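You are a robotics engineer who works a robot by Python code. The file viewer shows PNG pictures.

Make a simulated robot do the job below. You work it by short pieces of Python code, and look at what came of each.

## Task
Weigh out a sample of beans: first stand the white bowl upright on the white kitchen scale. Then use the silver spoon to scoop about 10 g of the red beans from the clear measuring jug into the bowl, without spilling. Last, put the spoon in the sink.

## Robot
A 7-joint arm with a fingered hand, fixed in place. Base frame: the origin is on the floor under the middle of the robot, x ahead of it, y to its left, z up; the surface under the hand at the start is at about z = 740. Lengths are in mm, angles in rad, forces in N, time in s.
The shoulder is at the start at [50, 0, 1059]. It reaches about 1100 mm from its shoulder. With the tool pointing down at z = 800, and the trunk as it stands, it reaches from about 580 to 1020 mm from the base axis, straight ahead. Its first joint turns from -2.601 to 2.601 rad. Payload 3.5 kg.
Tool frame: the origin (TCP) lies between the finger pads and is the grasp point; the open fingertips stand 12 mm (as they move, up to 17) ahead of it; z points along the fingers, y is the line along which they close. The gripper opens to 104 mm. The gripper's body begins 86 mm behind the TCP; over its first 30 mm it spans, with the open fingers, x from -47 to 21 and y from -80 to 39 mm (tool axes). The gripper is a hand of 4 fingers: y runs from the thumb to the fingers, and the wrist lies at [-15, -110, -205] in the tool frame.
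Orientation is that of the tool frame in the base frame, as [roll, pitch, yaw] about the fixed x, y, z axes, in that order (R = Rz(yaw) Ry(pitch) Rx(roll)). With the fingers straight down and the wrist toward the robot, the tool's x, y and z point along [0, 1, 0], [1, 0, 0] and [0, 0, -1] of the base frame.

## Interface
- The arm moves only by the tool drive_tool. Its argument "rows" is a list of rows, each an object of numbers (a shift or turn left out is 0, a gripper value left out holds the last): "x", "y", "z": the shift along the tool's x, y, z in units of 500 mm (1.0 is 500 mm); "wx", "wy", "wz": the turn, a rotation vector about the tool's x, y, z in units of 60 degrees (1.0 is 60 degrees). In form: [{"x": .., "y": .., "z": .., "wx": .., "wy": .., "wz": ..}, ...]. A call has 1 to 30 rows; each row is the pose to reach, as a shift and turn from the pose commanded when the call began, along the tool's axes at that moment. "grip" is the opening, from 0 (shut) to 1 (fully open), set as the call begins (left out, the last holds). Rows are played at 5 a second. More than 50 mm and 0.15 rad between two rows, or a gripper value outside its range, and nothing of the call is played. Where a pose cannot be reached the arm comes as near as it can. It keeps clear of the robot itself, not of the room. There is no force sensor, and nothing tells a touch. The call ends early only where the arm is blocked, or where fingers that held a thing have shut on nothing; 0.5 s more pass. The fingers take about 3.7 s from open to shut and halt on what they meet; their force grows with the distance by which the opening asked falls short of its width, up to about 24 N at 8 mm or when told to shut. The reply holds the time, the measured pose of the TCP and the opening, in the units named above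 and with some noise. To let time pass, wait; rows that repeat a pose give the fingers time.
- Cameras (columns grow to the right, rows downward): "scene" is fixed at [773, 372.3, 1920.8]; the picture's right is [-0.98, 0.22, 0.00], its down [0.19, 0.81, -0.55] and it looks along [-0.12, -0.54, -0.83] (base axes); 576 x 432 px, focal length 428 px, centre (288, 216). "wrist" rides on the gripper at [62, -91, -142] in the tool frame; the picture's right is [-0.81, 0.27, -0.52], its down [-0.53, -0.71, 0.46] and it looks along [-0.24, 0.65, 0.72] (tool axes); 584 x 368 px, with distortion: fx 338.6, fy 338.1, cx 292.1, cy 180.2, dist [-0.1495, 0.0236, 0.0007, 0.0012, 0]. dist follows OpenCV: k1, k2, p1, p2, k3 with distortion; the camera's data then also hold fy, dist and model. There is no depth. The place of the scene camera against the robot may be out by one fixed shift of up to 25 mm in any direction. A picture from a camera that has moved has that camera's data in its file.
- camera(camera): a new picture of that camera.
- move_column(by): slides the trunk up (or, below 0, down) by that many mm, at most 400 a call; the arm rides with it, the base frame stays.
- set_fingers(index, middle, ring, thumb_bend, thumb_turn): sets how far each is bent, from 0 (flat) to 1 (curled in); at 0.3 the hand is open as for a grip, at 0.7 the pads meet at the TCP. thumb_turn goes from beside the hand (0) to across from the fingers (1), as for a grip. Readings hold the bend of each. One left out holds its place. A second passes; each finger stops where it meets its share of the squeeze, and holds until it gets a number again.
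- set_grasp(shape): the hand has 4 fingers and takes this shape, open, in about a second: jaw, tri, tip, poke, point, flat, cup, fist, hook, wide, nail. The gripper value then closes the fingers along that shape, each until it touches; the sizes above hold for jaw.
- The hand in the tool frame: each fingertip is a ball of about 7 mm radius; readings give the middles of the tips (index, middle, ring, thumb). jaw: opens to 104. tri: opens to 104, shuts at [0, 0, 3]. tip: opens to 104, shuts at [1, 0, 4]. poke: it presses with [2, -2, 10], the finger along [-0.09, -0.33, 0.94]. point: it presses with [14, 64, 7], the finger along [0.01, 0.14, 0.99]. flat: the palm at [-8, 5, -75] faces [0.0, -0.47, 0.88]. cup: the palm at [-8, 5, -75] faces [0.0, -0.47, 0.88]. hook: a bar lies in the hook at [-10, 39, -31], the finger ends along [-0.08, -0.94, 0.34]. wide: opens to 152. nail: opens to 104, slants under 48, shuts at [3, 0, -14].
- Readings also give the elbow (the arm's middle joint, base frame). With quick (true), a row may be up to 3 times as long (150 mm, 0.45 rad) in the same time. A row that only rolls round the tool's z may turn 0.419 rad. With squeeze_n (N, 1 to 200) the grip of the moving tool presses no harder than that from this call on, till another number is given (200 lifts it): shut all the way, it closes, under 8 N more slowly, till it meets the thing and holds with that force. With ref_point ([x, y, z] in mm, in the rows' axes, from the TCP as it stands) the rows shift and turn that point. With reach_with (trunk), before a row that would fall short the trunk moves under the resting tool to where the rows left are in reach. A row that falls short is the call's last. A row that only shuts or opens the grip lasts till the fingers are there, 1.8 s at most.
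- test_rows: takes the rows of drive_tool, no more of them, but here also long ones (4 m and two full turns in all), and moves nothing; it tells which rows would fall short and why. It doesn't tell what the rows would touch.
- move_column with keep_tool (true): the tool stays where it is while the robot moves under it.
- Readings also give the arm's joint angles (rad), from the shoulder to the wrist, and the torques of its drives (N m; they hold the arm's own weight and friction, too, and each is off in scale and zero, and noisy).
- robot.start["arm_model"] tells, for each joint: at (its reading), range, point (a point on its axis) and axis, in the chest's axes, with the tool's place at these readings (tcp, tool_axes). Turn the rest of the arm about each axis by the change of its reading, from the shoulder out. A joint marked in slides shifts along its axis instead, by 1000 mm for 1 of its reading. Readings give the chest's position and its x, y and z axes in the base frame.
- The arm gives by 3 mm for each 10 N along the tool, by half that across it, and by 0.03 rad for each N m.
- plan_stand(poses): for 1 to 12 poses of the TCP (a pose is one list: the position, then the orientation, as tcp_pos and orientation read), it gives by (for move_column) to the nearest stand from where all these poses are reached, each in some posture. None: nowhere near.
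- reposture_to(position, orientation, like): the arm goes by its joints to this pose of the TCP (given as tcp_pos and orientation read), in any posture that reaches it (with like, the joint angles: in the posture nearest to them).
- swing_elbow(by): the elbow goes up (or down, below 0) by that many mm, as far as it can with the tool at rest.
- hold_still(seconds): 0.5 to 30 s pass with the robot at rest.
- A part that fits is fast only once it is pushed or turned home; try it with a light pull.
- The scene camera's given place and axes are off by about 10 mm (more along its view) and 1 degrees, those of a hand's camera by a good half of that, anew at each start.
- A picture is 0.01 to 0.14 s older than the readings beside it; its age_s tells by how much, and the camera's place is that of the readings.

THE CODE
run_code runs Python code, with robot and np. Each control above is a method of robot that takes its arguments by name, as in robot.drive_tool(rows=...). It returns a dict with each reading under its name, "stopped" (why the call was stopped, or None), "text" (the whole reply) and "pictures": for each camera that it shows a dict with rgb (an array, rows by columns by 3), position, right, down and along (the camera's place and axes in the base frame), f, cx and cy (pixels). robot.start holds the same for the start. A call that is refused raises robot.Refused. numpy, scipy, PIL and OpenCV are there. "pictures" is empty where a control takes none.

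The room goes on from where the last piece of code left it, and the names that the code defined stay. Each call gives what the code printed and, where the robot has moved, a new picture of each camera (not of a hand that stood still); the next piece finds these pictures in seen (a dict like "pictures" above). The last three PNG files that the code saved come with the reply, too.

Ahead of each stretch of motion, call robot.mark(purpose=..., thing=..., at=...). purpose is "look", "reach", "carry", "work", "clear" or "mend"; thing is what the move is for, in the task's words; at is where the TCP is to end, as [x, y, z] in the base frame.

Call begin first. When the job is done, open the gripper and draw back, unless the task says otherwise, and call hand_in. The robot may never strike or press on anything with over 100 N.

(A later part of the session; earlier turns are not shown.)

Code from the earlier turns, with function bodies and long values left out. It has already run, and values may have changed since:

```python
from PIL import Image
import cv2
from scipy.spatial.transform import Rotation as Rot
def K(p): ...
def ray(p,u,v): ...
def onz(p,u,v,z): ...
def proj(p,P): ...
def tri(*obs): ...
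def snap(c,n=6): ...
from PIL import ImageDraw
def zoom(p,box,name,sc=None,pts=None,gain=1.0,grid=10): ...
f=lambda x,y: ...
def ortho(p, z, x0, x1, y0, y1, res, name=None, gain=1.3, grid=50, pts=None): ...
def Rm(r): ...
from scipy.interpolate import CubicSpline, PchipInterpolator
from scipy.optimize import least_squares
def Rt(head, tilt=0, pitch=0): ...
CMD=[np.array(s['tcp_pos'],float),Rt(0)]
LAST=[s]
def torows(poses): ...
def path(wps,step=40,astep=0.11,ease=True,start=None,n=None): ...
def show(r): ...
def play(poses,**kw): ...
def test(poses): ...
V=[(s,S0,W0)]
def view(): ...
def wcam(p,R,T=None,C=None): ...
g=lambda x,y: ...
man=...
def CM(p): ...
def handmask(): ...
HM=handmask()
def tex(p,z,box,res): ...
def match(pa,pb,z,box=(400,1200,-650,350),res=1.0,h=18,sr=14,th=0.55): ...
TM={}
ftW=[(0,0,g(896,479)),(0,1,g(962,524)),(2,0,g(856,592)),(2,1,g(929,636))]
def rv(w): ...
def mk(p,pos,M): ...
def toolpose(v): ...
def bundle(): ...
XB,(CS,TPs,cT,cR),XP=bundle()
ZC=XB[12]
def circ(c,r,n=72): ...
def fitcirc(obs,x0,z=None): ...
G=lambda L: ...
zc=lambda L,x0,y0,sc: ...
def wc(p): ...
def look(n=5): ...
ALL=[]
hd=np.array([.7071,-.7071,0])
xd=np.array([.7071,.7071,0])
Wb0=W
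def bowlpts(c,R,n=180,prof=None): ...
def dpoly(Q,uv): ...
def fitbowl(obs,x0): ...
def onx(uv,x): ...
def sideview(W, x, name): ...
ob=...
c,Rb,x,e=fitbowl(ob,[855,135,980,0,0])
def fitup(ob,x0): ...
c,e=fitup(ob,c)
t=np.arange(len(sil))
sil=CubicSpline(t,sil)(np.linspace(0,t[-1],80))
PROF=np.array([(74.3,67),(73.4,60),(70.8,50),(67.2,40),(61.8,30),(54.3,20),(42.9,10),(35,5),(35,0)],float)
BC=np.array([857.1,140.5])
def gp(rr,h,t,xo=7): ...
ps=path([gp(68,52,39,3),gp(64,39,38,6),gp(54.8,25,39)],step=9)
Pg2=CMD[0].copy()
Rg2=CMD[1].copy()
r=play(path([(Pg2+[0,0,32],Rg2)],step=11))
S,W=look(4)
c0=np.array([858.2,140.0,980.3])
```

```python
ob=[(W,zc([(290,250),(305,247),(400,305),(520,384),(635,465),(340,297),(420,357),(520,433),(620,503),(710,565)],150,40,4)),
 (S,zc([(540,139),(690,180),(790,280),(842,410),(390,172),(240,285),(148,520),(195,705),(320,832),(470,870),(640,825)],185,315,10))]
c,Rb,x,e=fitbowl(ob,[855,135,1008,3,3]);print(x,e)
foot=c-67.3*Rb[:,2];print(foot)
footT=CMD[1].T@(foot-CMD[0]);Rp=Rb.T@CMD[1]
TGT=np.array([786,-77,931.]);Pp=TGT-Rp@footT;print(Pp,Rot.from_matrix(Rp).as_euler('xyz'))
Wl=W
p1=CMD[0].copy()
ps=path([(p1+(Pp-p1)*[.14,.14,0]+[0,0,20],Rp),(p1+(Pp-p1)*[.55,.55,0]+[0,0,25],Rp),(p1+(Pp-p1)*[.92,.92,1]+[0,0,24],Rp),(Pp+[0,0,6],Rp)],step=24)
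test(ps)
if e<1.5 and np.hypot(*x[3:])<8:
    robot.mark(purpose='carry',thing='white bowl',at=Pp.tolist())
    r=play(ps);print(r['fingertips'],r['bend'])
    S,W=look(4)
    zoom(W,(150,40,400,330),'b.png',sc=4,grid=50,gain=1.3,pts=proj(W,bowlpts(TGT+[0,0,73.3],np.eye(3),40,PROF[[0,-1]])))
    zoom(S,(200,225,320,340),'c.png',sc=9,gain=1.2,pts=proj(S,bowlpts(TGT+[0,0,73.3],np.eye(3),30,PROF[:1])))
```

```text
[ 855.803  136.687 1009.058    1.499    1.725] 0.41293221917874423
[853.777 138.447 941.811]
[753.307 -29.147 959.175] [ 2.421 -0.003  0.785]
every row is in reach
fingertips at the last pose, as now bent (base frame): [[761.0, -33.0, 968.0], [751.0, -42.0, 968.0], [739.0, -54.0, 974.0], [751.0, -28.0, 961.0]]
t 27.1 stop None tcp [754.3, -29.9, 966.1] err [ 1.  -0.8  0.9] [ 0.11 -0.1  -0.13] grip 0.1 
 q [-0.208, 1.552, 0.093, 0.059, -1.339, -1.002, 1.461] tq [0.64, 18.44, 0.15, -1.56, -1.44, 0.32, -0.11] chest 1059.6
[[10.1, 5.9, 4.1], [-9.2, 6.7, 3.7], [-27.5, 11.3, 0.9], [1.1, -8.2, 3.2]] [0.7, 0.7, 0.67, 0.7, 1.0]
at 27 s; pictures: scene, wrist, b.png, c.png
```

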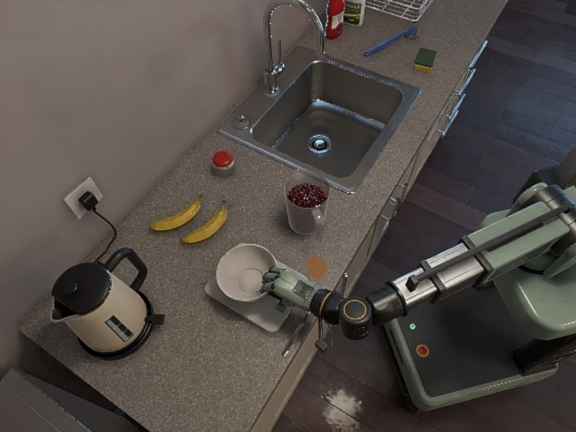

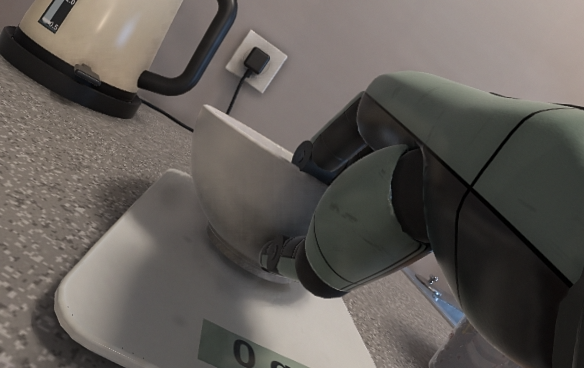

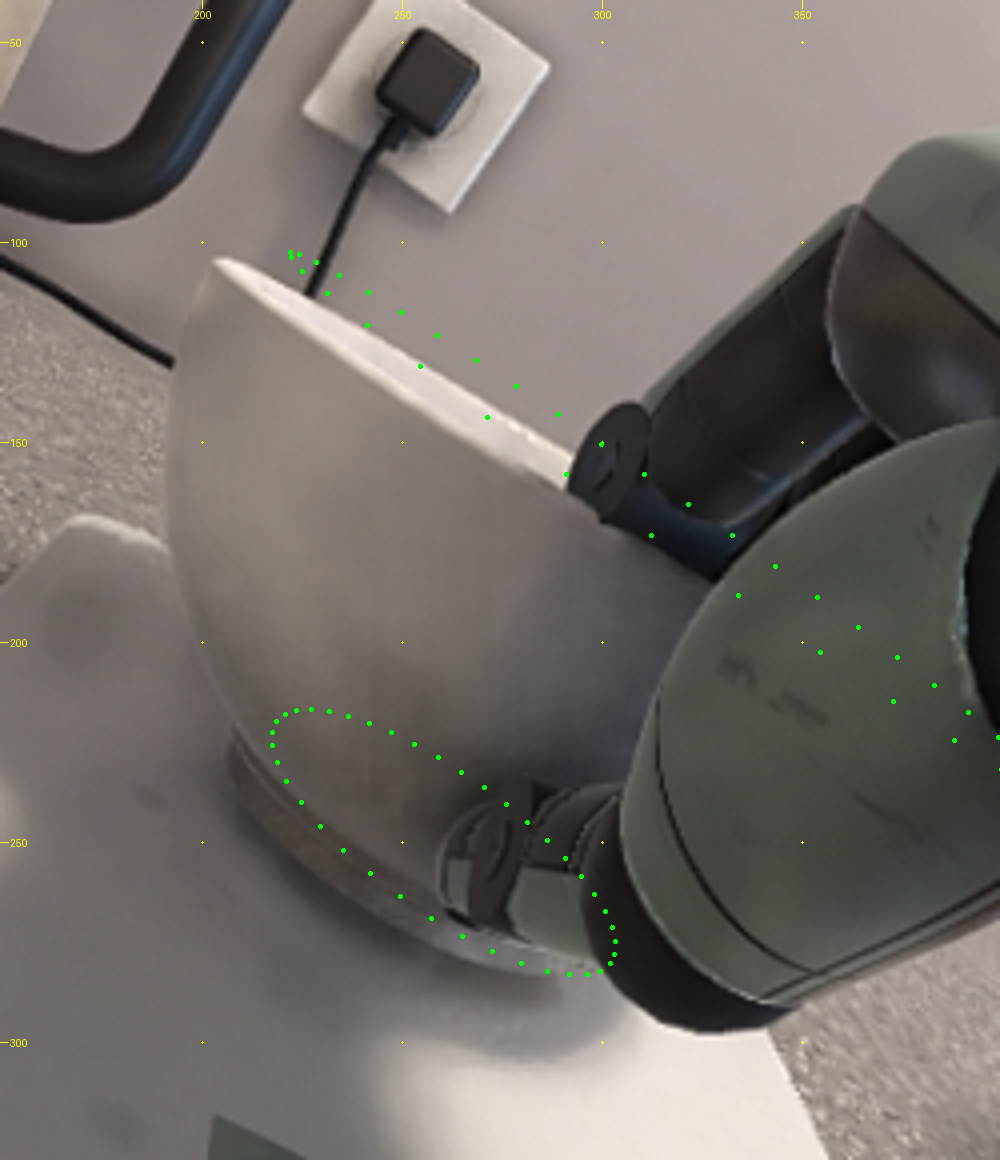

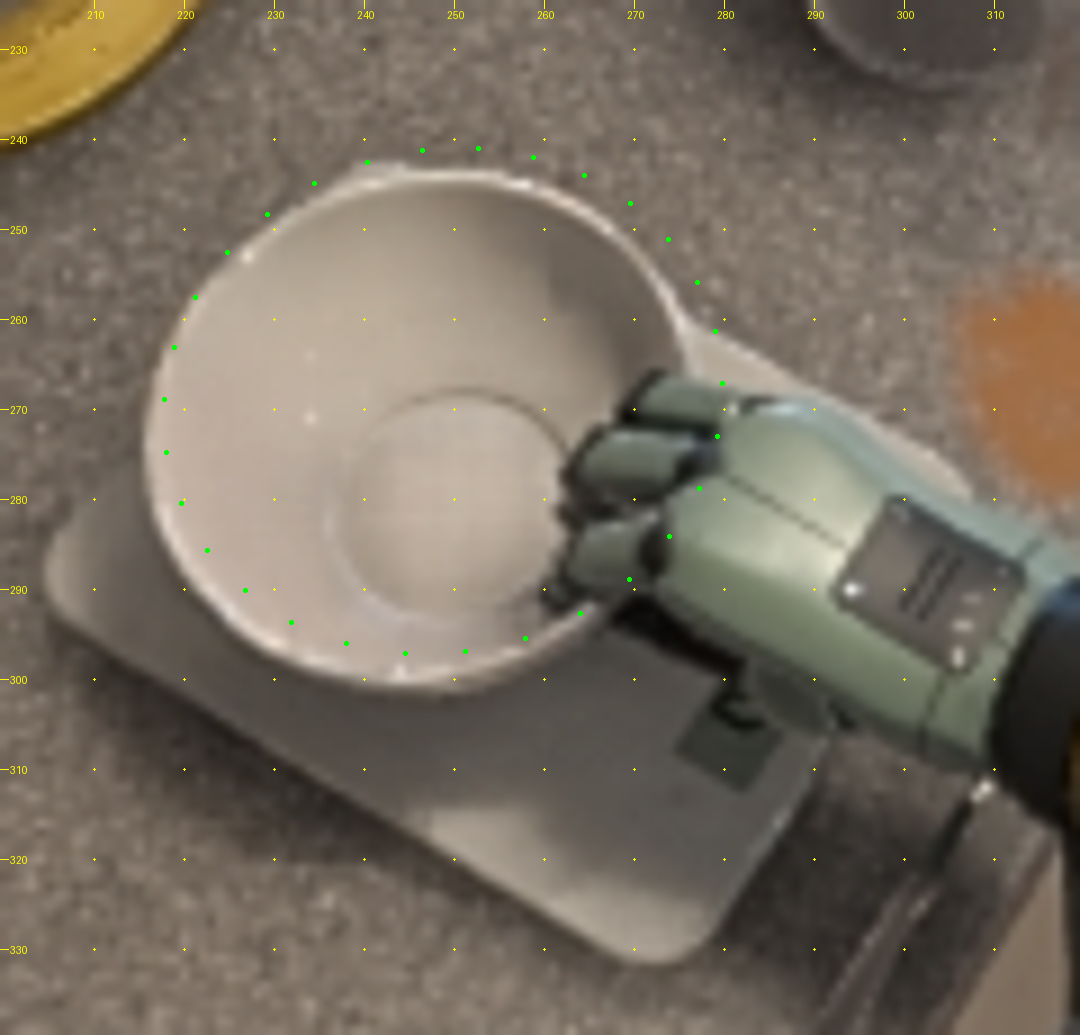

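```python
r=play(path([(Pp-4*xd+[0,0,-.5],Rp)],n=3));print(r['fingertips'],r['bend'])
S,W=look(3)
zoom(W,(100,60,400,368),'b.png',sc=4,grid=50,gain=1.3,pts=proj(W,bowlpts(TGT+[0,0,67.3],np.eye(3),40,PROF[[0,-1]])))
```

```text
t 28.1 stop None tcp [750.7, -31.9, 961.6] err [0.2 0.1 2.9] [-0.12 -0.06 -0.09] grip 0.1 
 q [-0.204, 1.539, 0.091, 0.058, -1.349, -0.997, 1.478] tq [1.03, 16.64, 0.21, -1.58, -1.1, 0.2, -0.2] chest 1059.6
[[9.7, 7.4, 3.5], [-10.7, 5.2, 3.8], [-27.0, 10.0, 1.0], [1.1, -7.4, 2.4]] [0.7, 0.7, 0.69, 0.7, 1.0]
at 28 s; pictures: scene, wrist, b.png
```

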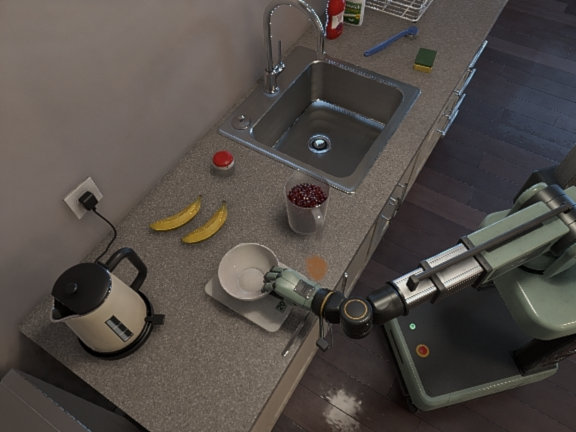

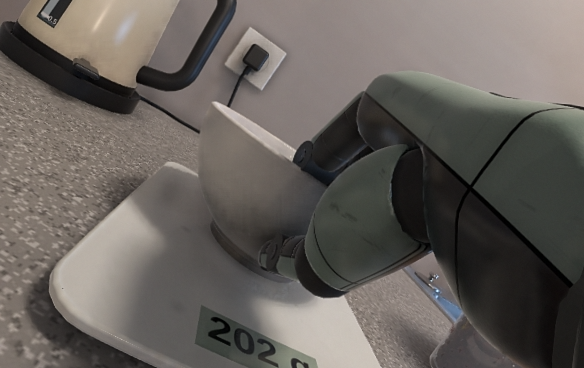

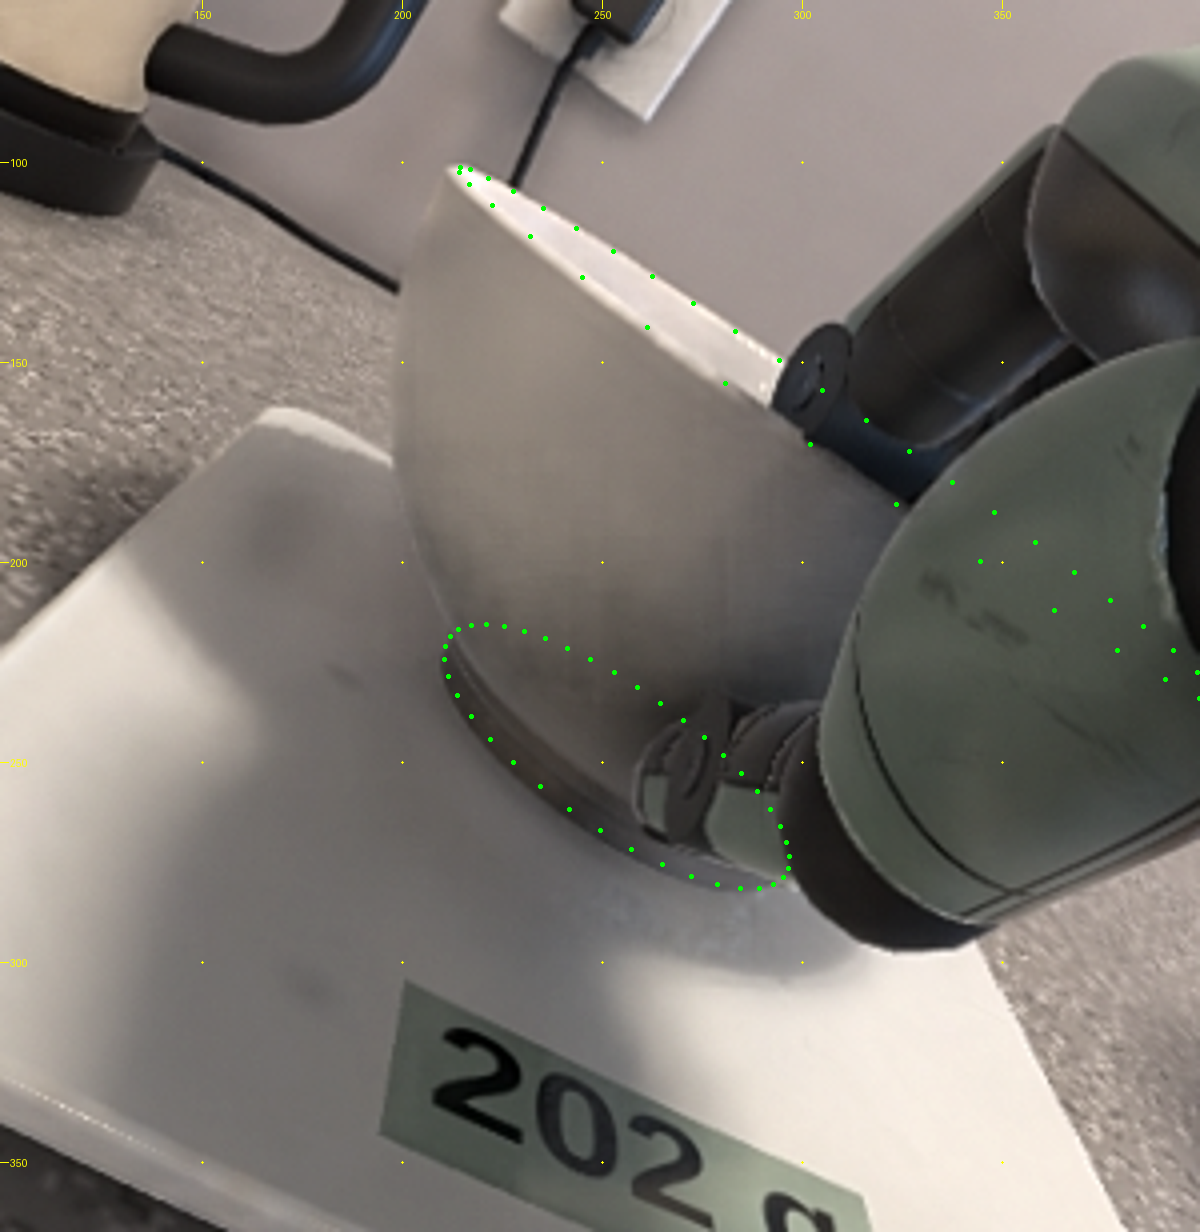

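```python
print('tip',tri((CS[2],126.5,327),(CS['s'],322.3,289.8)),'neck',tri((CS[2],87.8,283.5),(CS['s'],309.5,310.5)))
Pn=CMD[0]+CMD[1]@[0,0,3]
def rp(dr,dh,t):
    R=Rt(-45,t);return Pn-dr*hd+[0,0,dh]-R@[0,0,3],R
robot.mark(purpose='clear',thing='white bowl',at=rp(24,56,30)[0].tolist())
r=play([(CMD[0]+[0,0,1],CMD[1])],grip=0.2);print(r['fingertips'])
Ps=np.array([715,84,975.])
ps=path([rp(9,14,39),rp(16,32,36),rp(24,56,30)],step=12)
r=play(ps)
Sa,Wa=look(4)
robot.mark(purpose='reach',thing='silver spoon',at=[715,84,925])
r=play(path([(np.array([720,45,1008.]),Rt(-45,14)),(Ps,Rt(-45,0))],step=24),grip=0.27)
S,W=look(6);Wsp=W
zoom(W,(0,0,584,368),'a.png',sc=3,grid=50,gain=1.2)
zoom(Wa,(0,0,584,368),'b.png',sc=2,grid=50,gain=1.2)
```

```text
tip (array([616.761, -12.668, 924.146]), [1.0, 1.0]) neck (array([662.47 ,  31.649, 924.178]), [0.3, 0.3])
t 28.9 stop None tcp [751.4, -32.8, 960.8] err [ 0.9 -0.8  1.1] [-0.24 -0.18 -0.12] grip 4.9 
 q [-0.204, 1.539, 0.091, 0.058, -1.351, -0.995, 1.477] tq [0.38, 16.25, 0.4, -1.28, -0.88, 0.03, -0.14] chest 1059.6
[[9.6, 9.3, 5.4], [-10.6, 8.0, 2.8], [-27.3, 12.0, 0.3], [0.3, -10.9, 2.9]]
t 31.4 stop None tcp [734.8, -15.4, 1017.1] err [ 0.9 -0.1  2.1] [-0.11 -0.22  0.03] grip 19.6 
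 q [-0.209, 1.717, 0.093, 0.059, -1.035, -1.119, 1.176] tq [0.52, 16.5, 6.57, 3.32, -0.6, 0.32, -0.22] chest 1059.6
t 33.2 stop None tcp [715.7, 83.2, 976.5] err [ 0.7 -0.8  1.5] [-0.21 -0.11  0.19] grip 25.1 
 q [-0.258, 1.773, 0.12, 0.089, -0.555, -1.435, 1.026] tq [0.26, 17.3, 8.95, 4.95, -0.38, 0.28, -0.21] chest 1059.6
at 33 s; pictures: scene, wrist, a.png, b.png
```

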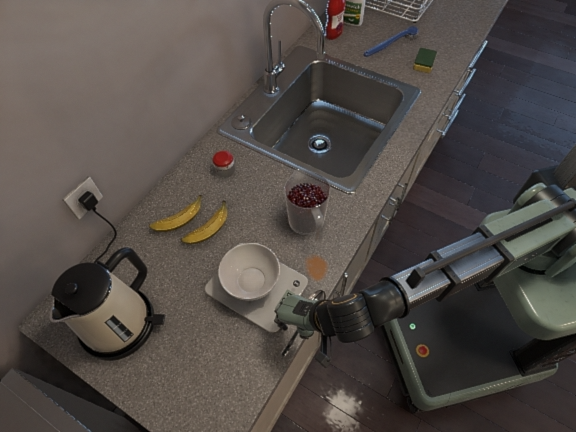

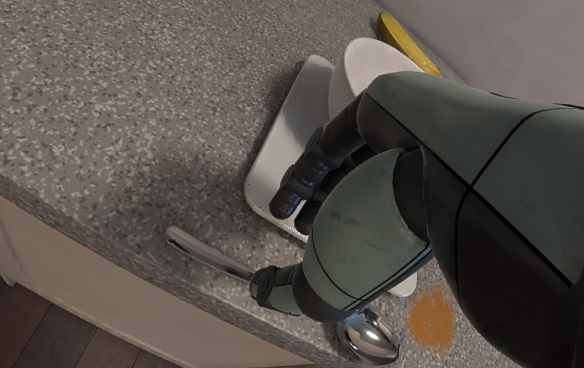

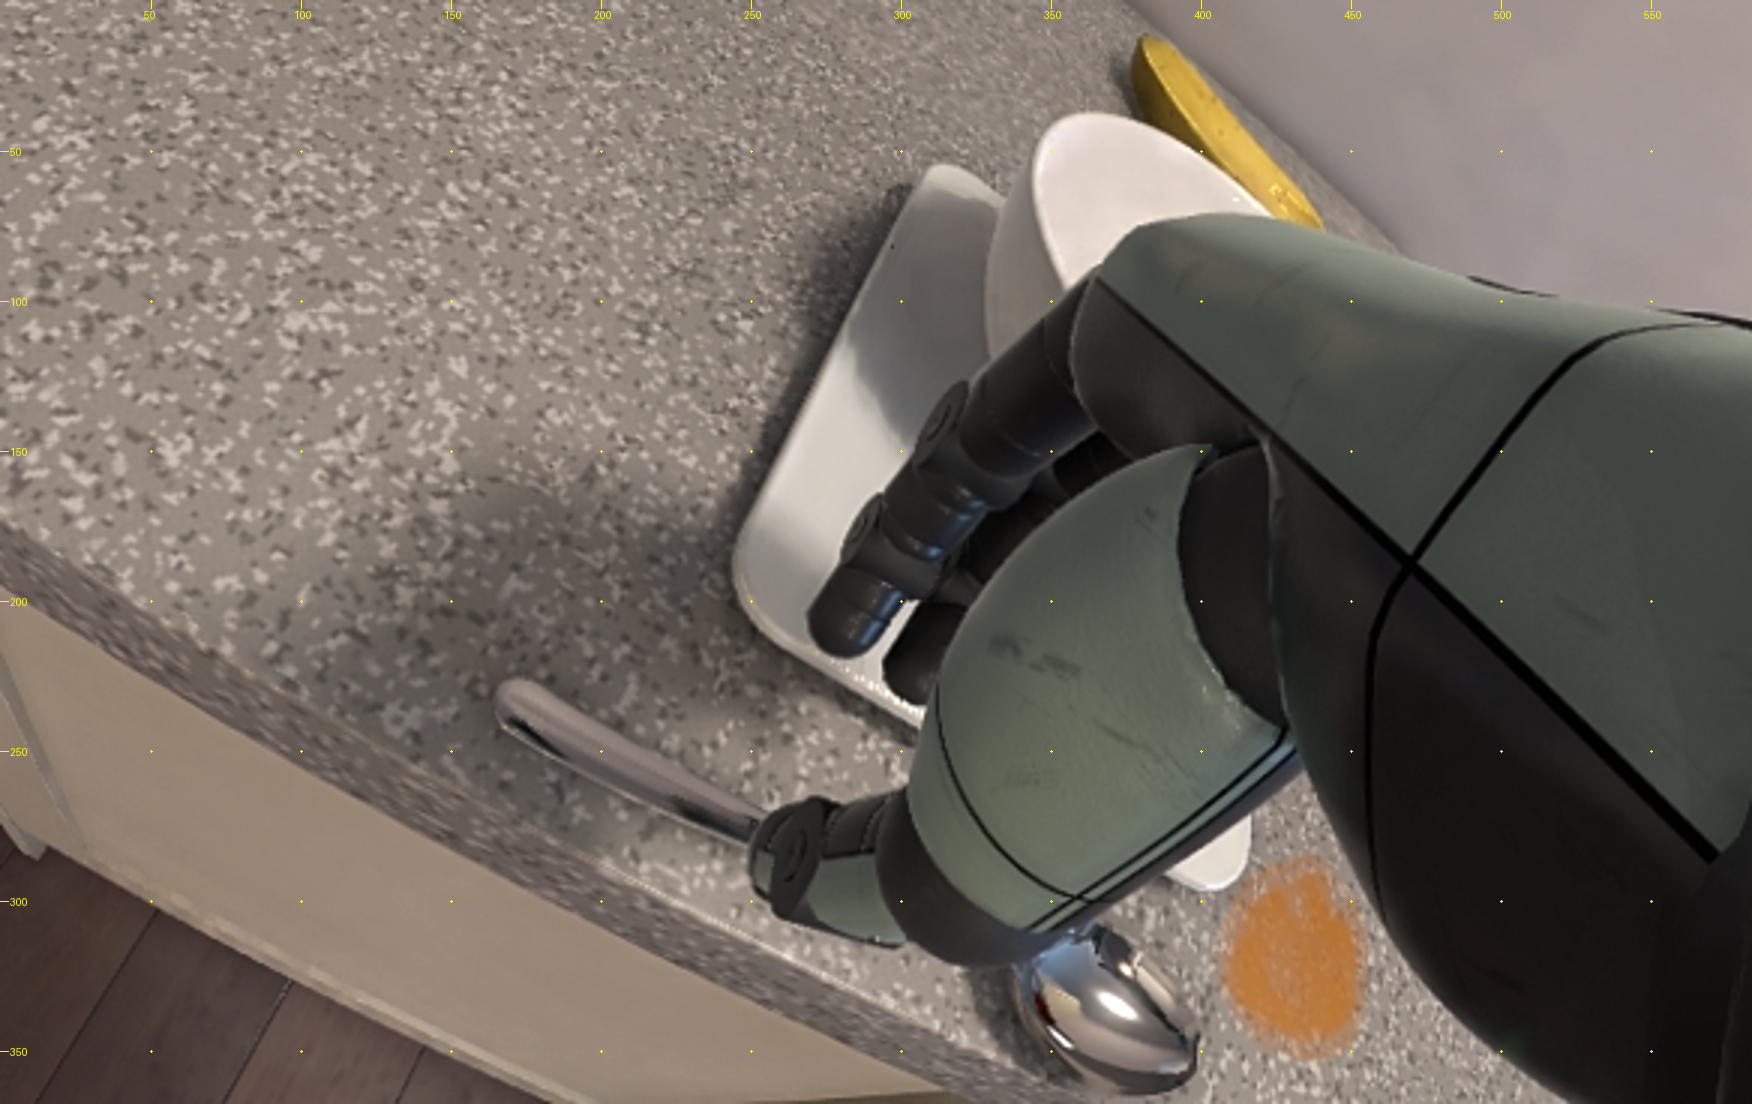

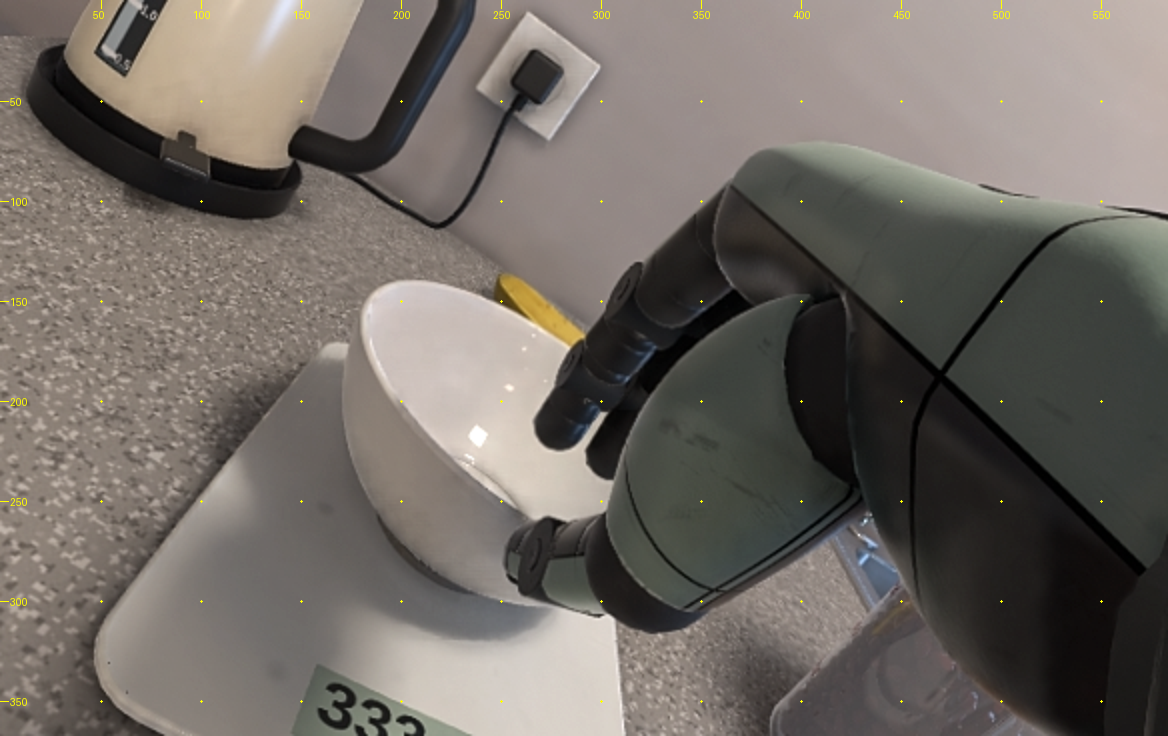

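```python
V.append(ALL[-1]);V.append(ALL[-2]);V.append(ALL[0])
HM[:]=handmask()
TM[2,4]=match(CS[2],Wsp,ZC,sr=8);TM[3,4]=match(CS[3],Wsp,ZC,sr=8);TM[2,5]=match(CS[2],Wa,ZC,sr=8);TM[3,6]=match(CS[3],Wb0,ZC,sr=8);TM[4,6]=match(Wsp,Wb0,ZC,sr=8);TM[4,5]=match(Wsp,Wa,ZC,sr=8)
for k in TM: d=np.array([m[3] for m in TM[k]]);print(k,len(d),np.median(d,0) if len(d) else '')
man['sockR'][5]=(600/2-.5,66/2-.5);man['sockL'][5]=(476/2-.5,88/2-.5)
ftW+=[(4,0,g(841,624))]
XB,(CS,TPs,cT,cR),XP=bundle();ZC=XB[12]
print(TPs[4][0]-CMD[0])
# spoon frame: s along handle from its end toward the tip, w along hd
E0=np.array([751.,119,0]);
def spoonview(p,z,res=.15):
    ss=np.arange(-10,200,res);ws=np.arange(25,-25,-res);Sg,Wg=np.meshgrid(ss,ws)
    P=E0+[0,0,z]-Sg.ravel()[:,None]*xd+Wg.ravel()[:,None]*hd
    uv=proj(p,P).astype('f4');a=cv2.remap(p['rgb'],uv[:,0].reshape(Sg.shape),uv[:,1].reshape(Sg.shape),cv2.INTER_CUBIC)
    im=Image.fromarray(np.clip(a*1.4,0,255).astype('u1'));d=ImageDraw.Draw(im)
    for s_ in range(0,200,10):
        d.text(((s_+10)/res,2),str(s_),fill='yellow')
        for w_ in range(-20,21,5):
            U=(s_+10)/res;Vv=(25-w_)/res;d.ellipse([U-1,Vv-1,U+1,Vv+1],fill='red' if w_==0 else 'yellow')
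    return np.array(im)
Image.fromarray(np.vstack([spoonview(CS[k],920) for k in(2,3,4,'s')])).save('a.png')
for k in(2,3,4,'s'): d=CS[k]['position']-E0-[0,0,920];print(k,-d@xd,d@hd,d[2])
```

```text
(0, 1) 169 [ 3.419 -1.353  0.   ]
(1, 2) 85 [3.218 0.322 0.   ]
(2, 3) 82 [ 2.735 -1.904  0.   ]
(0, 2) 18 [ 6.608 -1.583  0.   ]
(2, 4) 54 [ 1.226 -0.739  0.   ]
(3, 4) 42 [ 0.959 -0.643  0.   ]
(2, 5) 83 [-0.727  1.943  0.   ]
(3, 6) 30 [-2.211  3.502  0.   ]
(4, 6) 0 
(4, 5) 31 [-1.952  2.755  0.   ]
[ -7.097   6.411   4.234  -0.345   0.52   -0.005   6.317  19.838   7.761  -0.347  -0.834   1.038 911.031] 
 [0.642 0.902 1.041 0.081 0.066 0.074 3.246 2.67  3.458 0.201 0.19  0.109 0.827]
[[ 0.261 -0.563  0.141 -0.081 -0.028  0.068]
 [ 0.28   0.355  0.06  -0.053  0.012 -0.035]
 [-0.162  0.262 -0.001  0.026  0.077  0.   ]
 [-0.061  0.233 -0.658  0.058 -0.022  0.016]
 [-0.282  0.766 -0.366  0.032  0.061  0.007]
 [ 0.233 -0.356  0.378  0.1   -0.107 -0.067]
 [-0.281 -0.735  0.431 -0.078 -0.007  0.04 ]]
pri 54 0.64 
(0, 1) 338 0.71 
(1, 2) 170 0.87 
(2, 3) 164 0.71 
(0, 2) 36 0.53 
(2, 4) 108 0.43 
(3, 4) 84 0.3 
(2, 5) 166 0.51 
(3, 6) 60 0.37 
(4, 5) 62 0.62 
T 6 0.16 [678.236 -45.22  929.763]
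spot 8 0.13 [802.752 -24.71  928.707]
dispA 6 0.14 [729.868  22.415 928.726]
dispB 6 0.26 [687.567 -19.762 930.326]
ban1 6 0.42 [ 884.407 -378.086  929.867]
ban2 6 0.11 [ 819.662 -340.608  929.339]
red 6 0.77 [ 798.939 -470.464  963.962]
sockR 8 0.56 [1120.07  -353.504 1122.621]
sockL 8 0.31 [1175.767 -294.104 1041.116]
cord 8 0.23 [1130.812 -309.033  918.977]
spoonend 6 0.32 [751.9   117.888 913.806]
fw 10 0.42 
fs 14 0.53 
[-0.144  0.485  0.979]
2 179.65390495732058 -64.04828003050241 418.11261765348536
3 -21.914188719552037 -131.67056690840113 346.98180493066116
4 -5.220527214893331 -85.86331322078752 193.55699355755655
s -213.1592499219326 -173.11271364022684 1008.5606560753138
at 33 s; pictures: a.png
```

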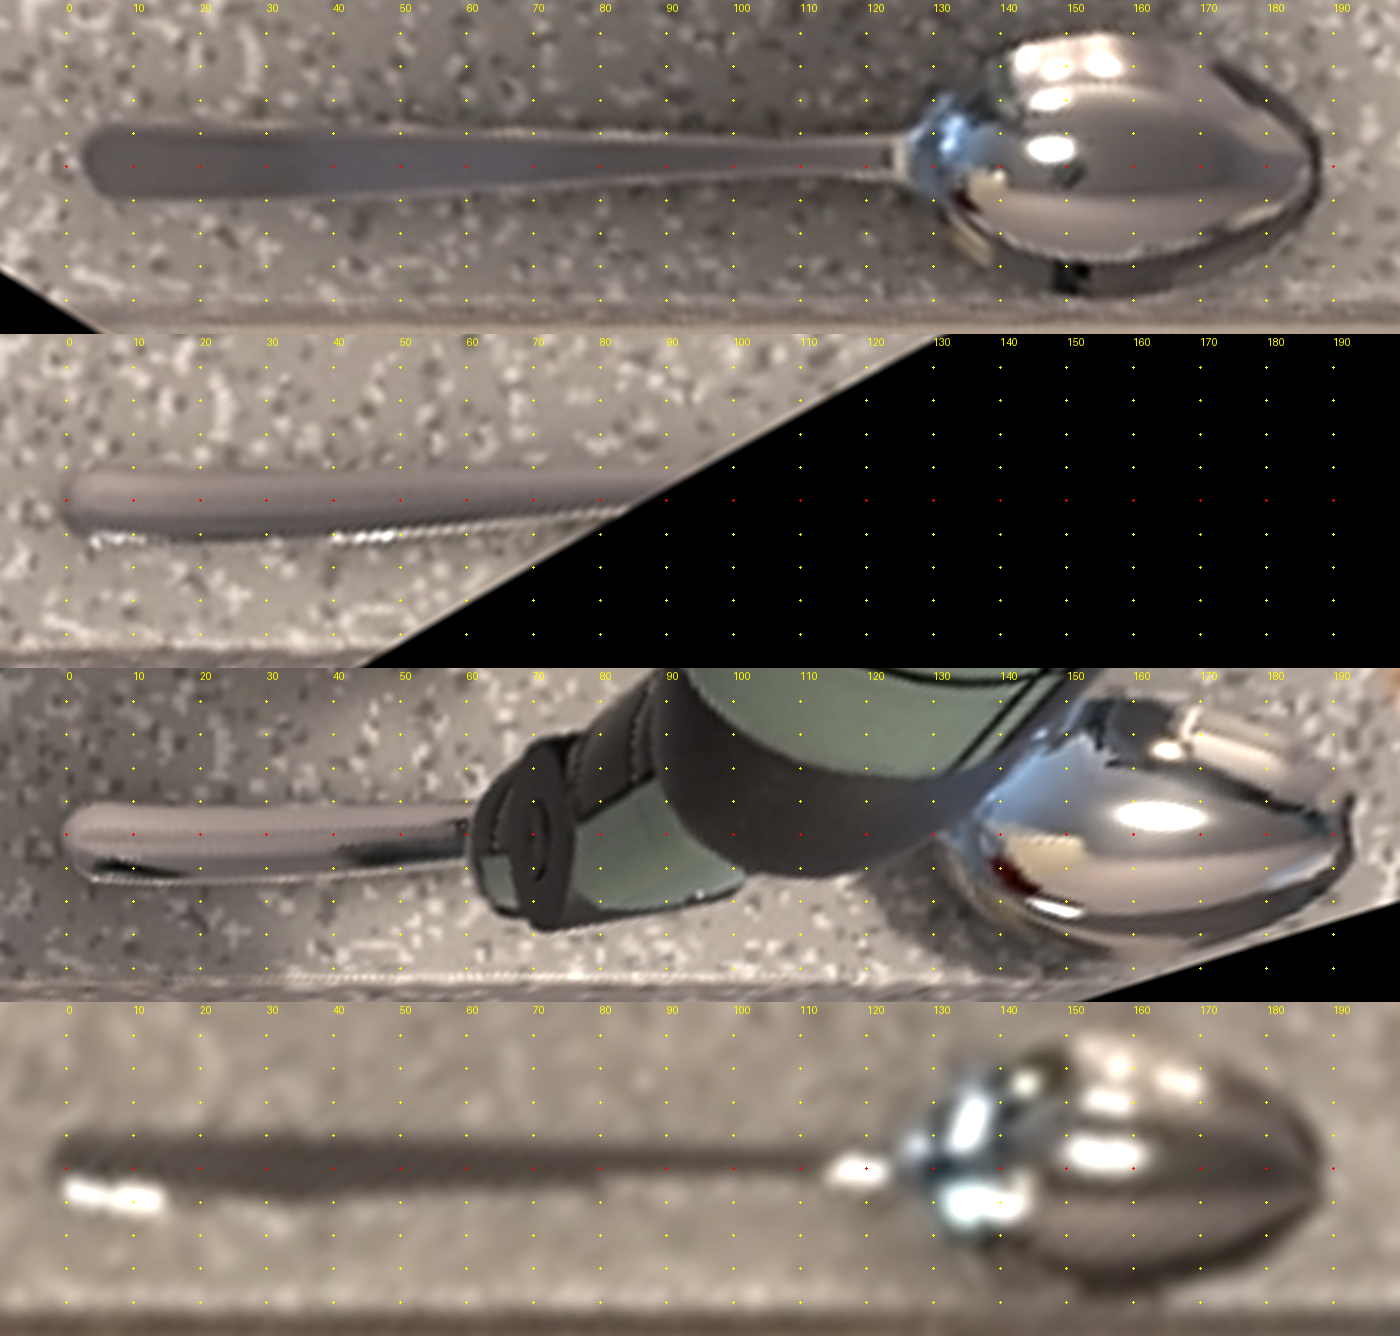

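```python
Rsp=Rt(-45.6,1);Psp=E0-65*xd+1.5*hd+[0,0,920.8]
robot.mark(purpose='reach',thing='silver spoon',at=Psp.tolist())
r=play(path([(Psp+[0,0,22],Rsp),(Psp,Rsp)],step=14));print(r['fingertips'],r['bend'])
S,W=look(4);Wsp0=W;print(W['t']-CMD[0])
zoom(W,(150,150,480,368),'a.png',sc=5,grid=50,gain=1.4)
```

```text
t 35.1 stop None tcp [705.3, 72.6, 924.4] err [-0.8  0.6  3.6] [-0.01 -0.23  0.16] grip 25.1 
 q [-0.248, 1.688, 0.11, 0.079, -0.578, -1.356, 1.073] tq [1.0, 15.64, 6.12, 3.47, -0.57, 0.52, -0.15] chest 1059.7
[[5.8, 20.8, 4.1], [-11.4, 19.0, 2.6], [-26.9, 22.2, 0.0], [0.7, -21.8, 3.3]] [0.59, 0.61, 0.59, 0.6, 1.0]
[-1.502 -0.434  3.225]
at 35 s; pictures: scene, wrist, a.png
```

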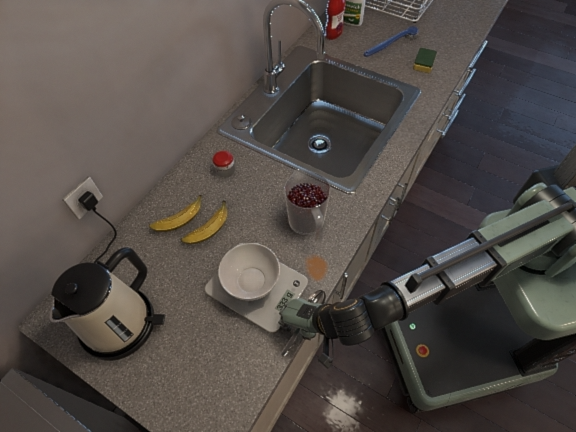

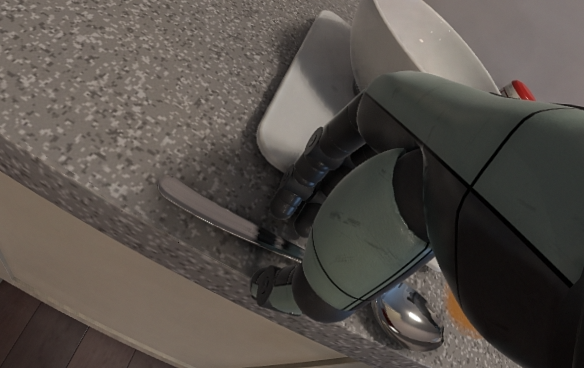

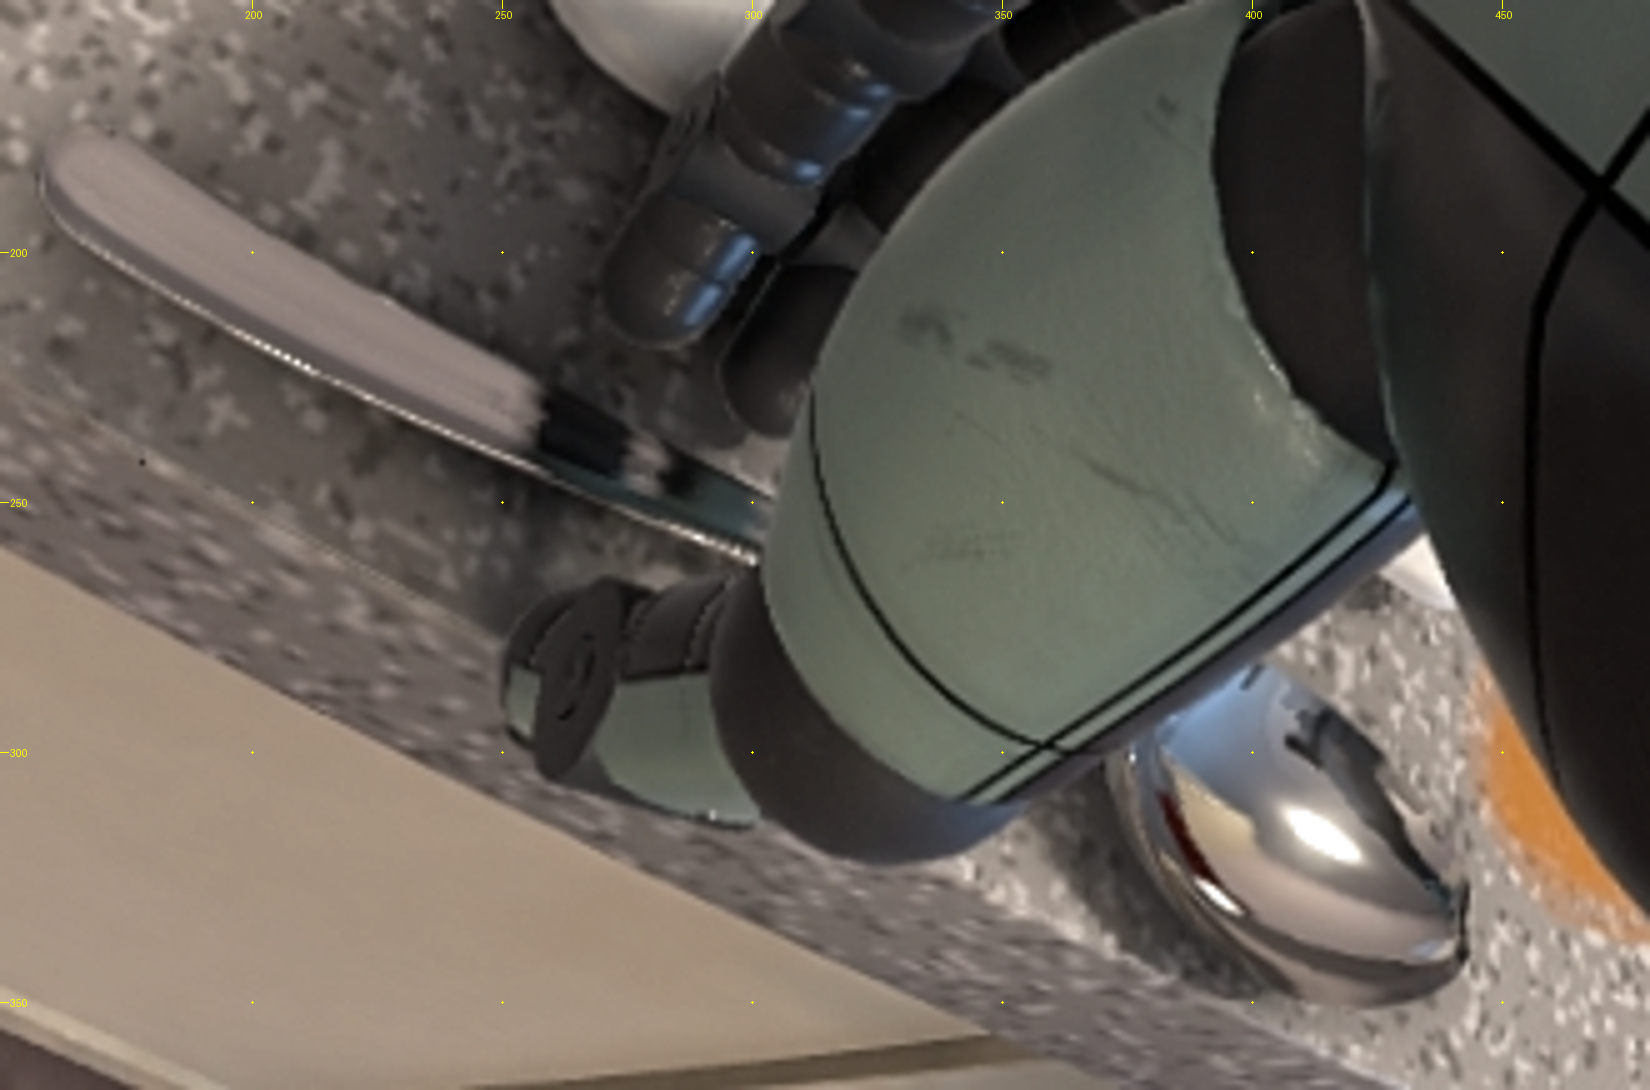

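```python
def locate(Wn,refs,z=None):
    z=ZC if z is None else z;P=[];U=[]
    for ref in refs:
        for m in match(ref,Wn,z,box=(600,1100,-100,350),res=.7,sr=10): P.append(m[2]);U.append(m[1])
    P=np.array(P);U=np.array(U)
    def cam(x):
        t=Wn['t']+x[:3];R=Wn['R']@rv(x[3:]);return mk(Wn,t+R@cT,R@cR)
    so=least_squares(lambda x:np.r_[(proj(cam(x),P)-U).ravel()/.4,x[3:]/.2,x[:3]/3],np.zeros(6),loss='soft_l1')
    print(len(P),'tcp',Wn['t']+so.x[:3],so.x,np.sqrt(np.median(so.fun**2)))
locate(W,[CS[4],CS[3],CS[2]])
zoom(S,(265,280,305,320),'a.png',sc=20,gain=1.2,grid=100)
r=robot.hold_still(seconds=0.5);LAST[0]=r;show(r)
```

```text
201 tcp [704.813  71.941 923.51 ] [ 0.216  0.397 -0.515  0.     0.068  0.03 ] 0.12488210738095774
t 35.6 stop None tcp [705.1, 72.9, 924.4] err [-1.   0.9  3.6] [-0.07 -0.17  0.11] grip 26.0 
 q [-0.248, 1.688, 0.11, 0.079, -0.579, -1.356, 1.073] tq [1.76, 15.84, 7.12, 3.9, -0.7, 0.59, -0.16] chest 1059.6
at 36 s; pictures: scene, wrist, a.png
```

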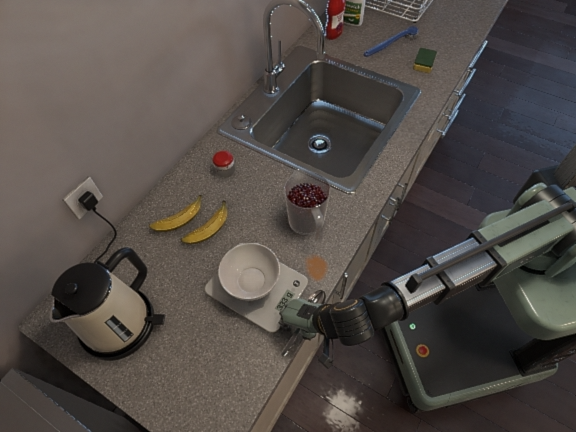

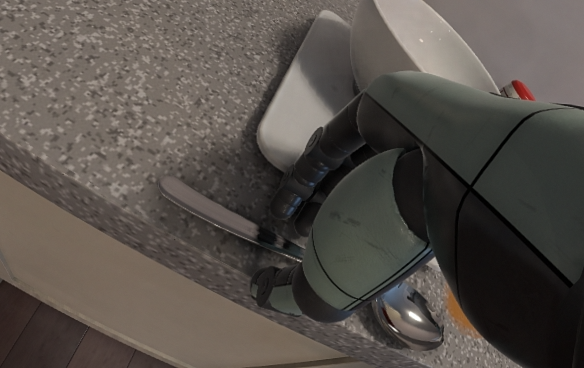

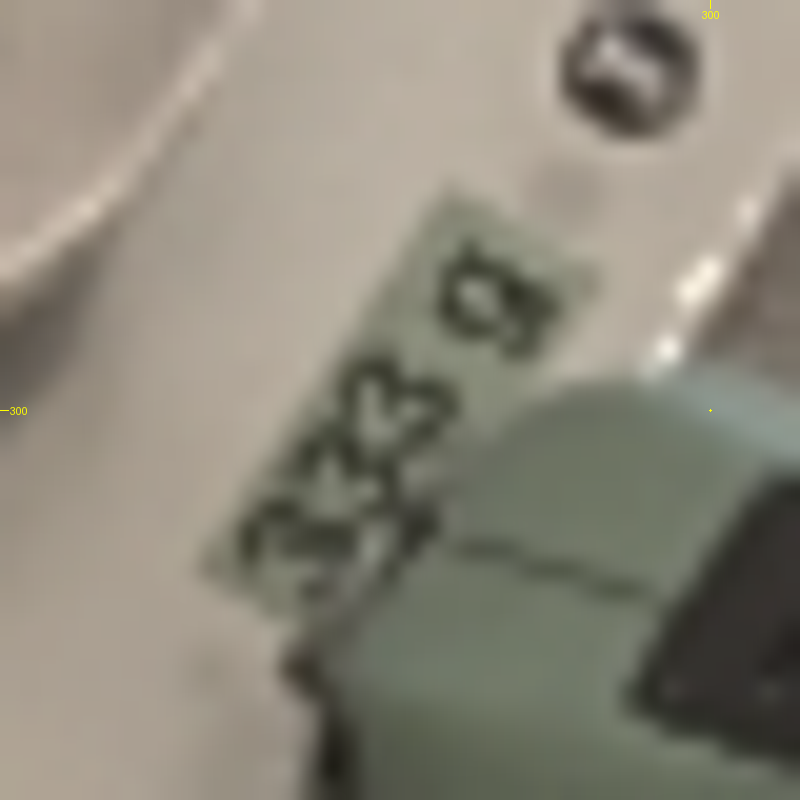

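```python
r=play([(CMD[0]+[.6,-.3,-2.2],CMD[1])]);print(r['fingertips'],r['bend'])
S,W=look(3);locate(W,[CS[4]])
r=play([tuple(CMD)],grip=0.0);print(r['fingertips'],r['bend'])
S,W=look(4);Wsp1=W
zoom(W,(150,150,480,368),'a.png',sc=5,grid=50,gain=1.4)
zoom(S,(260,275,345,370),'b.png',sc=10,gain=1.5)
```

```text
t 36.5 stop None tcp [704.4, 71.6, 921.3] err [-2.3 -0.1  2.7] [-0.47 -0.4   0.1 ] grip 26.4 
 q [-0.25, 1.684, 0.11, 0.079, -0.585, -1.353, 1.077] tq [3.0, 13.52, 7.43, 4.33, -0.72, 0.41, -0.14] chest 1058.7
[[5.8, 20.8, 4.1], [-11.4, 19.0, 2.6], [-26.9, 22.2, 0.0], [0.7, -21.8, 3.3]] [0.59, 0.61, 0.59, 0.6, 1.0]
80 tcp [704.464  72.265 922.331] [0.261 1.122 0.483 0.101 0.117 0.051] 0.12919813317768877
t 38.3 stop None tcp [705.1, 71.0, 921.4] err [-1.6 -0.7  2.8] [ 0.16 -0.29 -0.01] grip 3.5 
 q [-0.244, 1.684, 0.11, 0.079, -0.574, -1.353, 1.072] tq [0.95, 15.78, 5.32, 2.18, -0.39, 0.31, -0.19] chest 1059.3
[[5.9, 1.4, 3.2], [-10.4, 1.9, 2.0], [-27.7, -0.5, -0.1], [0.8, -11.2, 3.1]] [0.71, 0.71, 0.72, 0.66, 1.0]
at 38 s; pictures: scene, wrist, a.png, b.png
```

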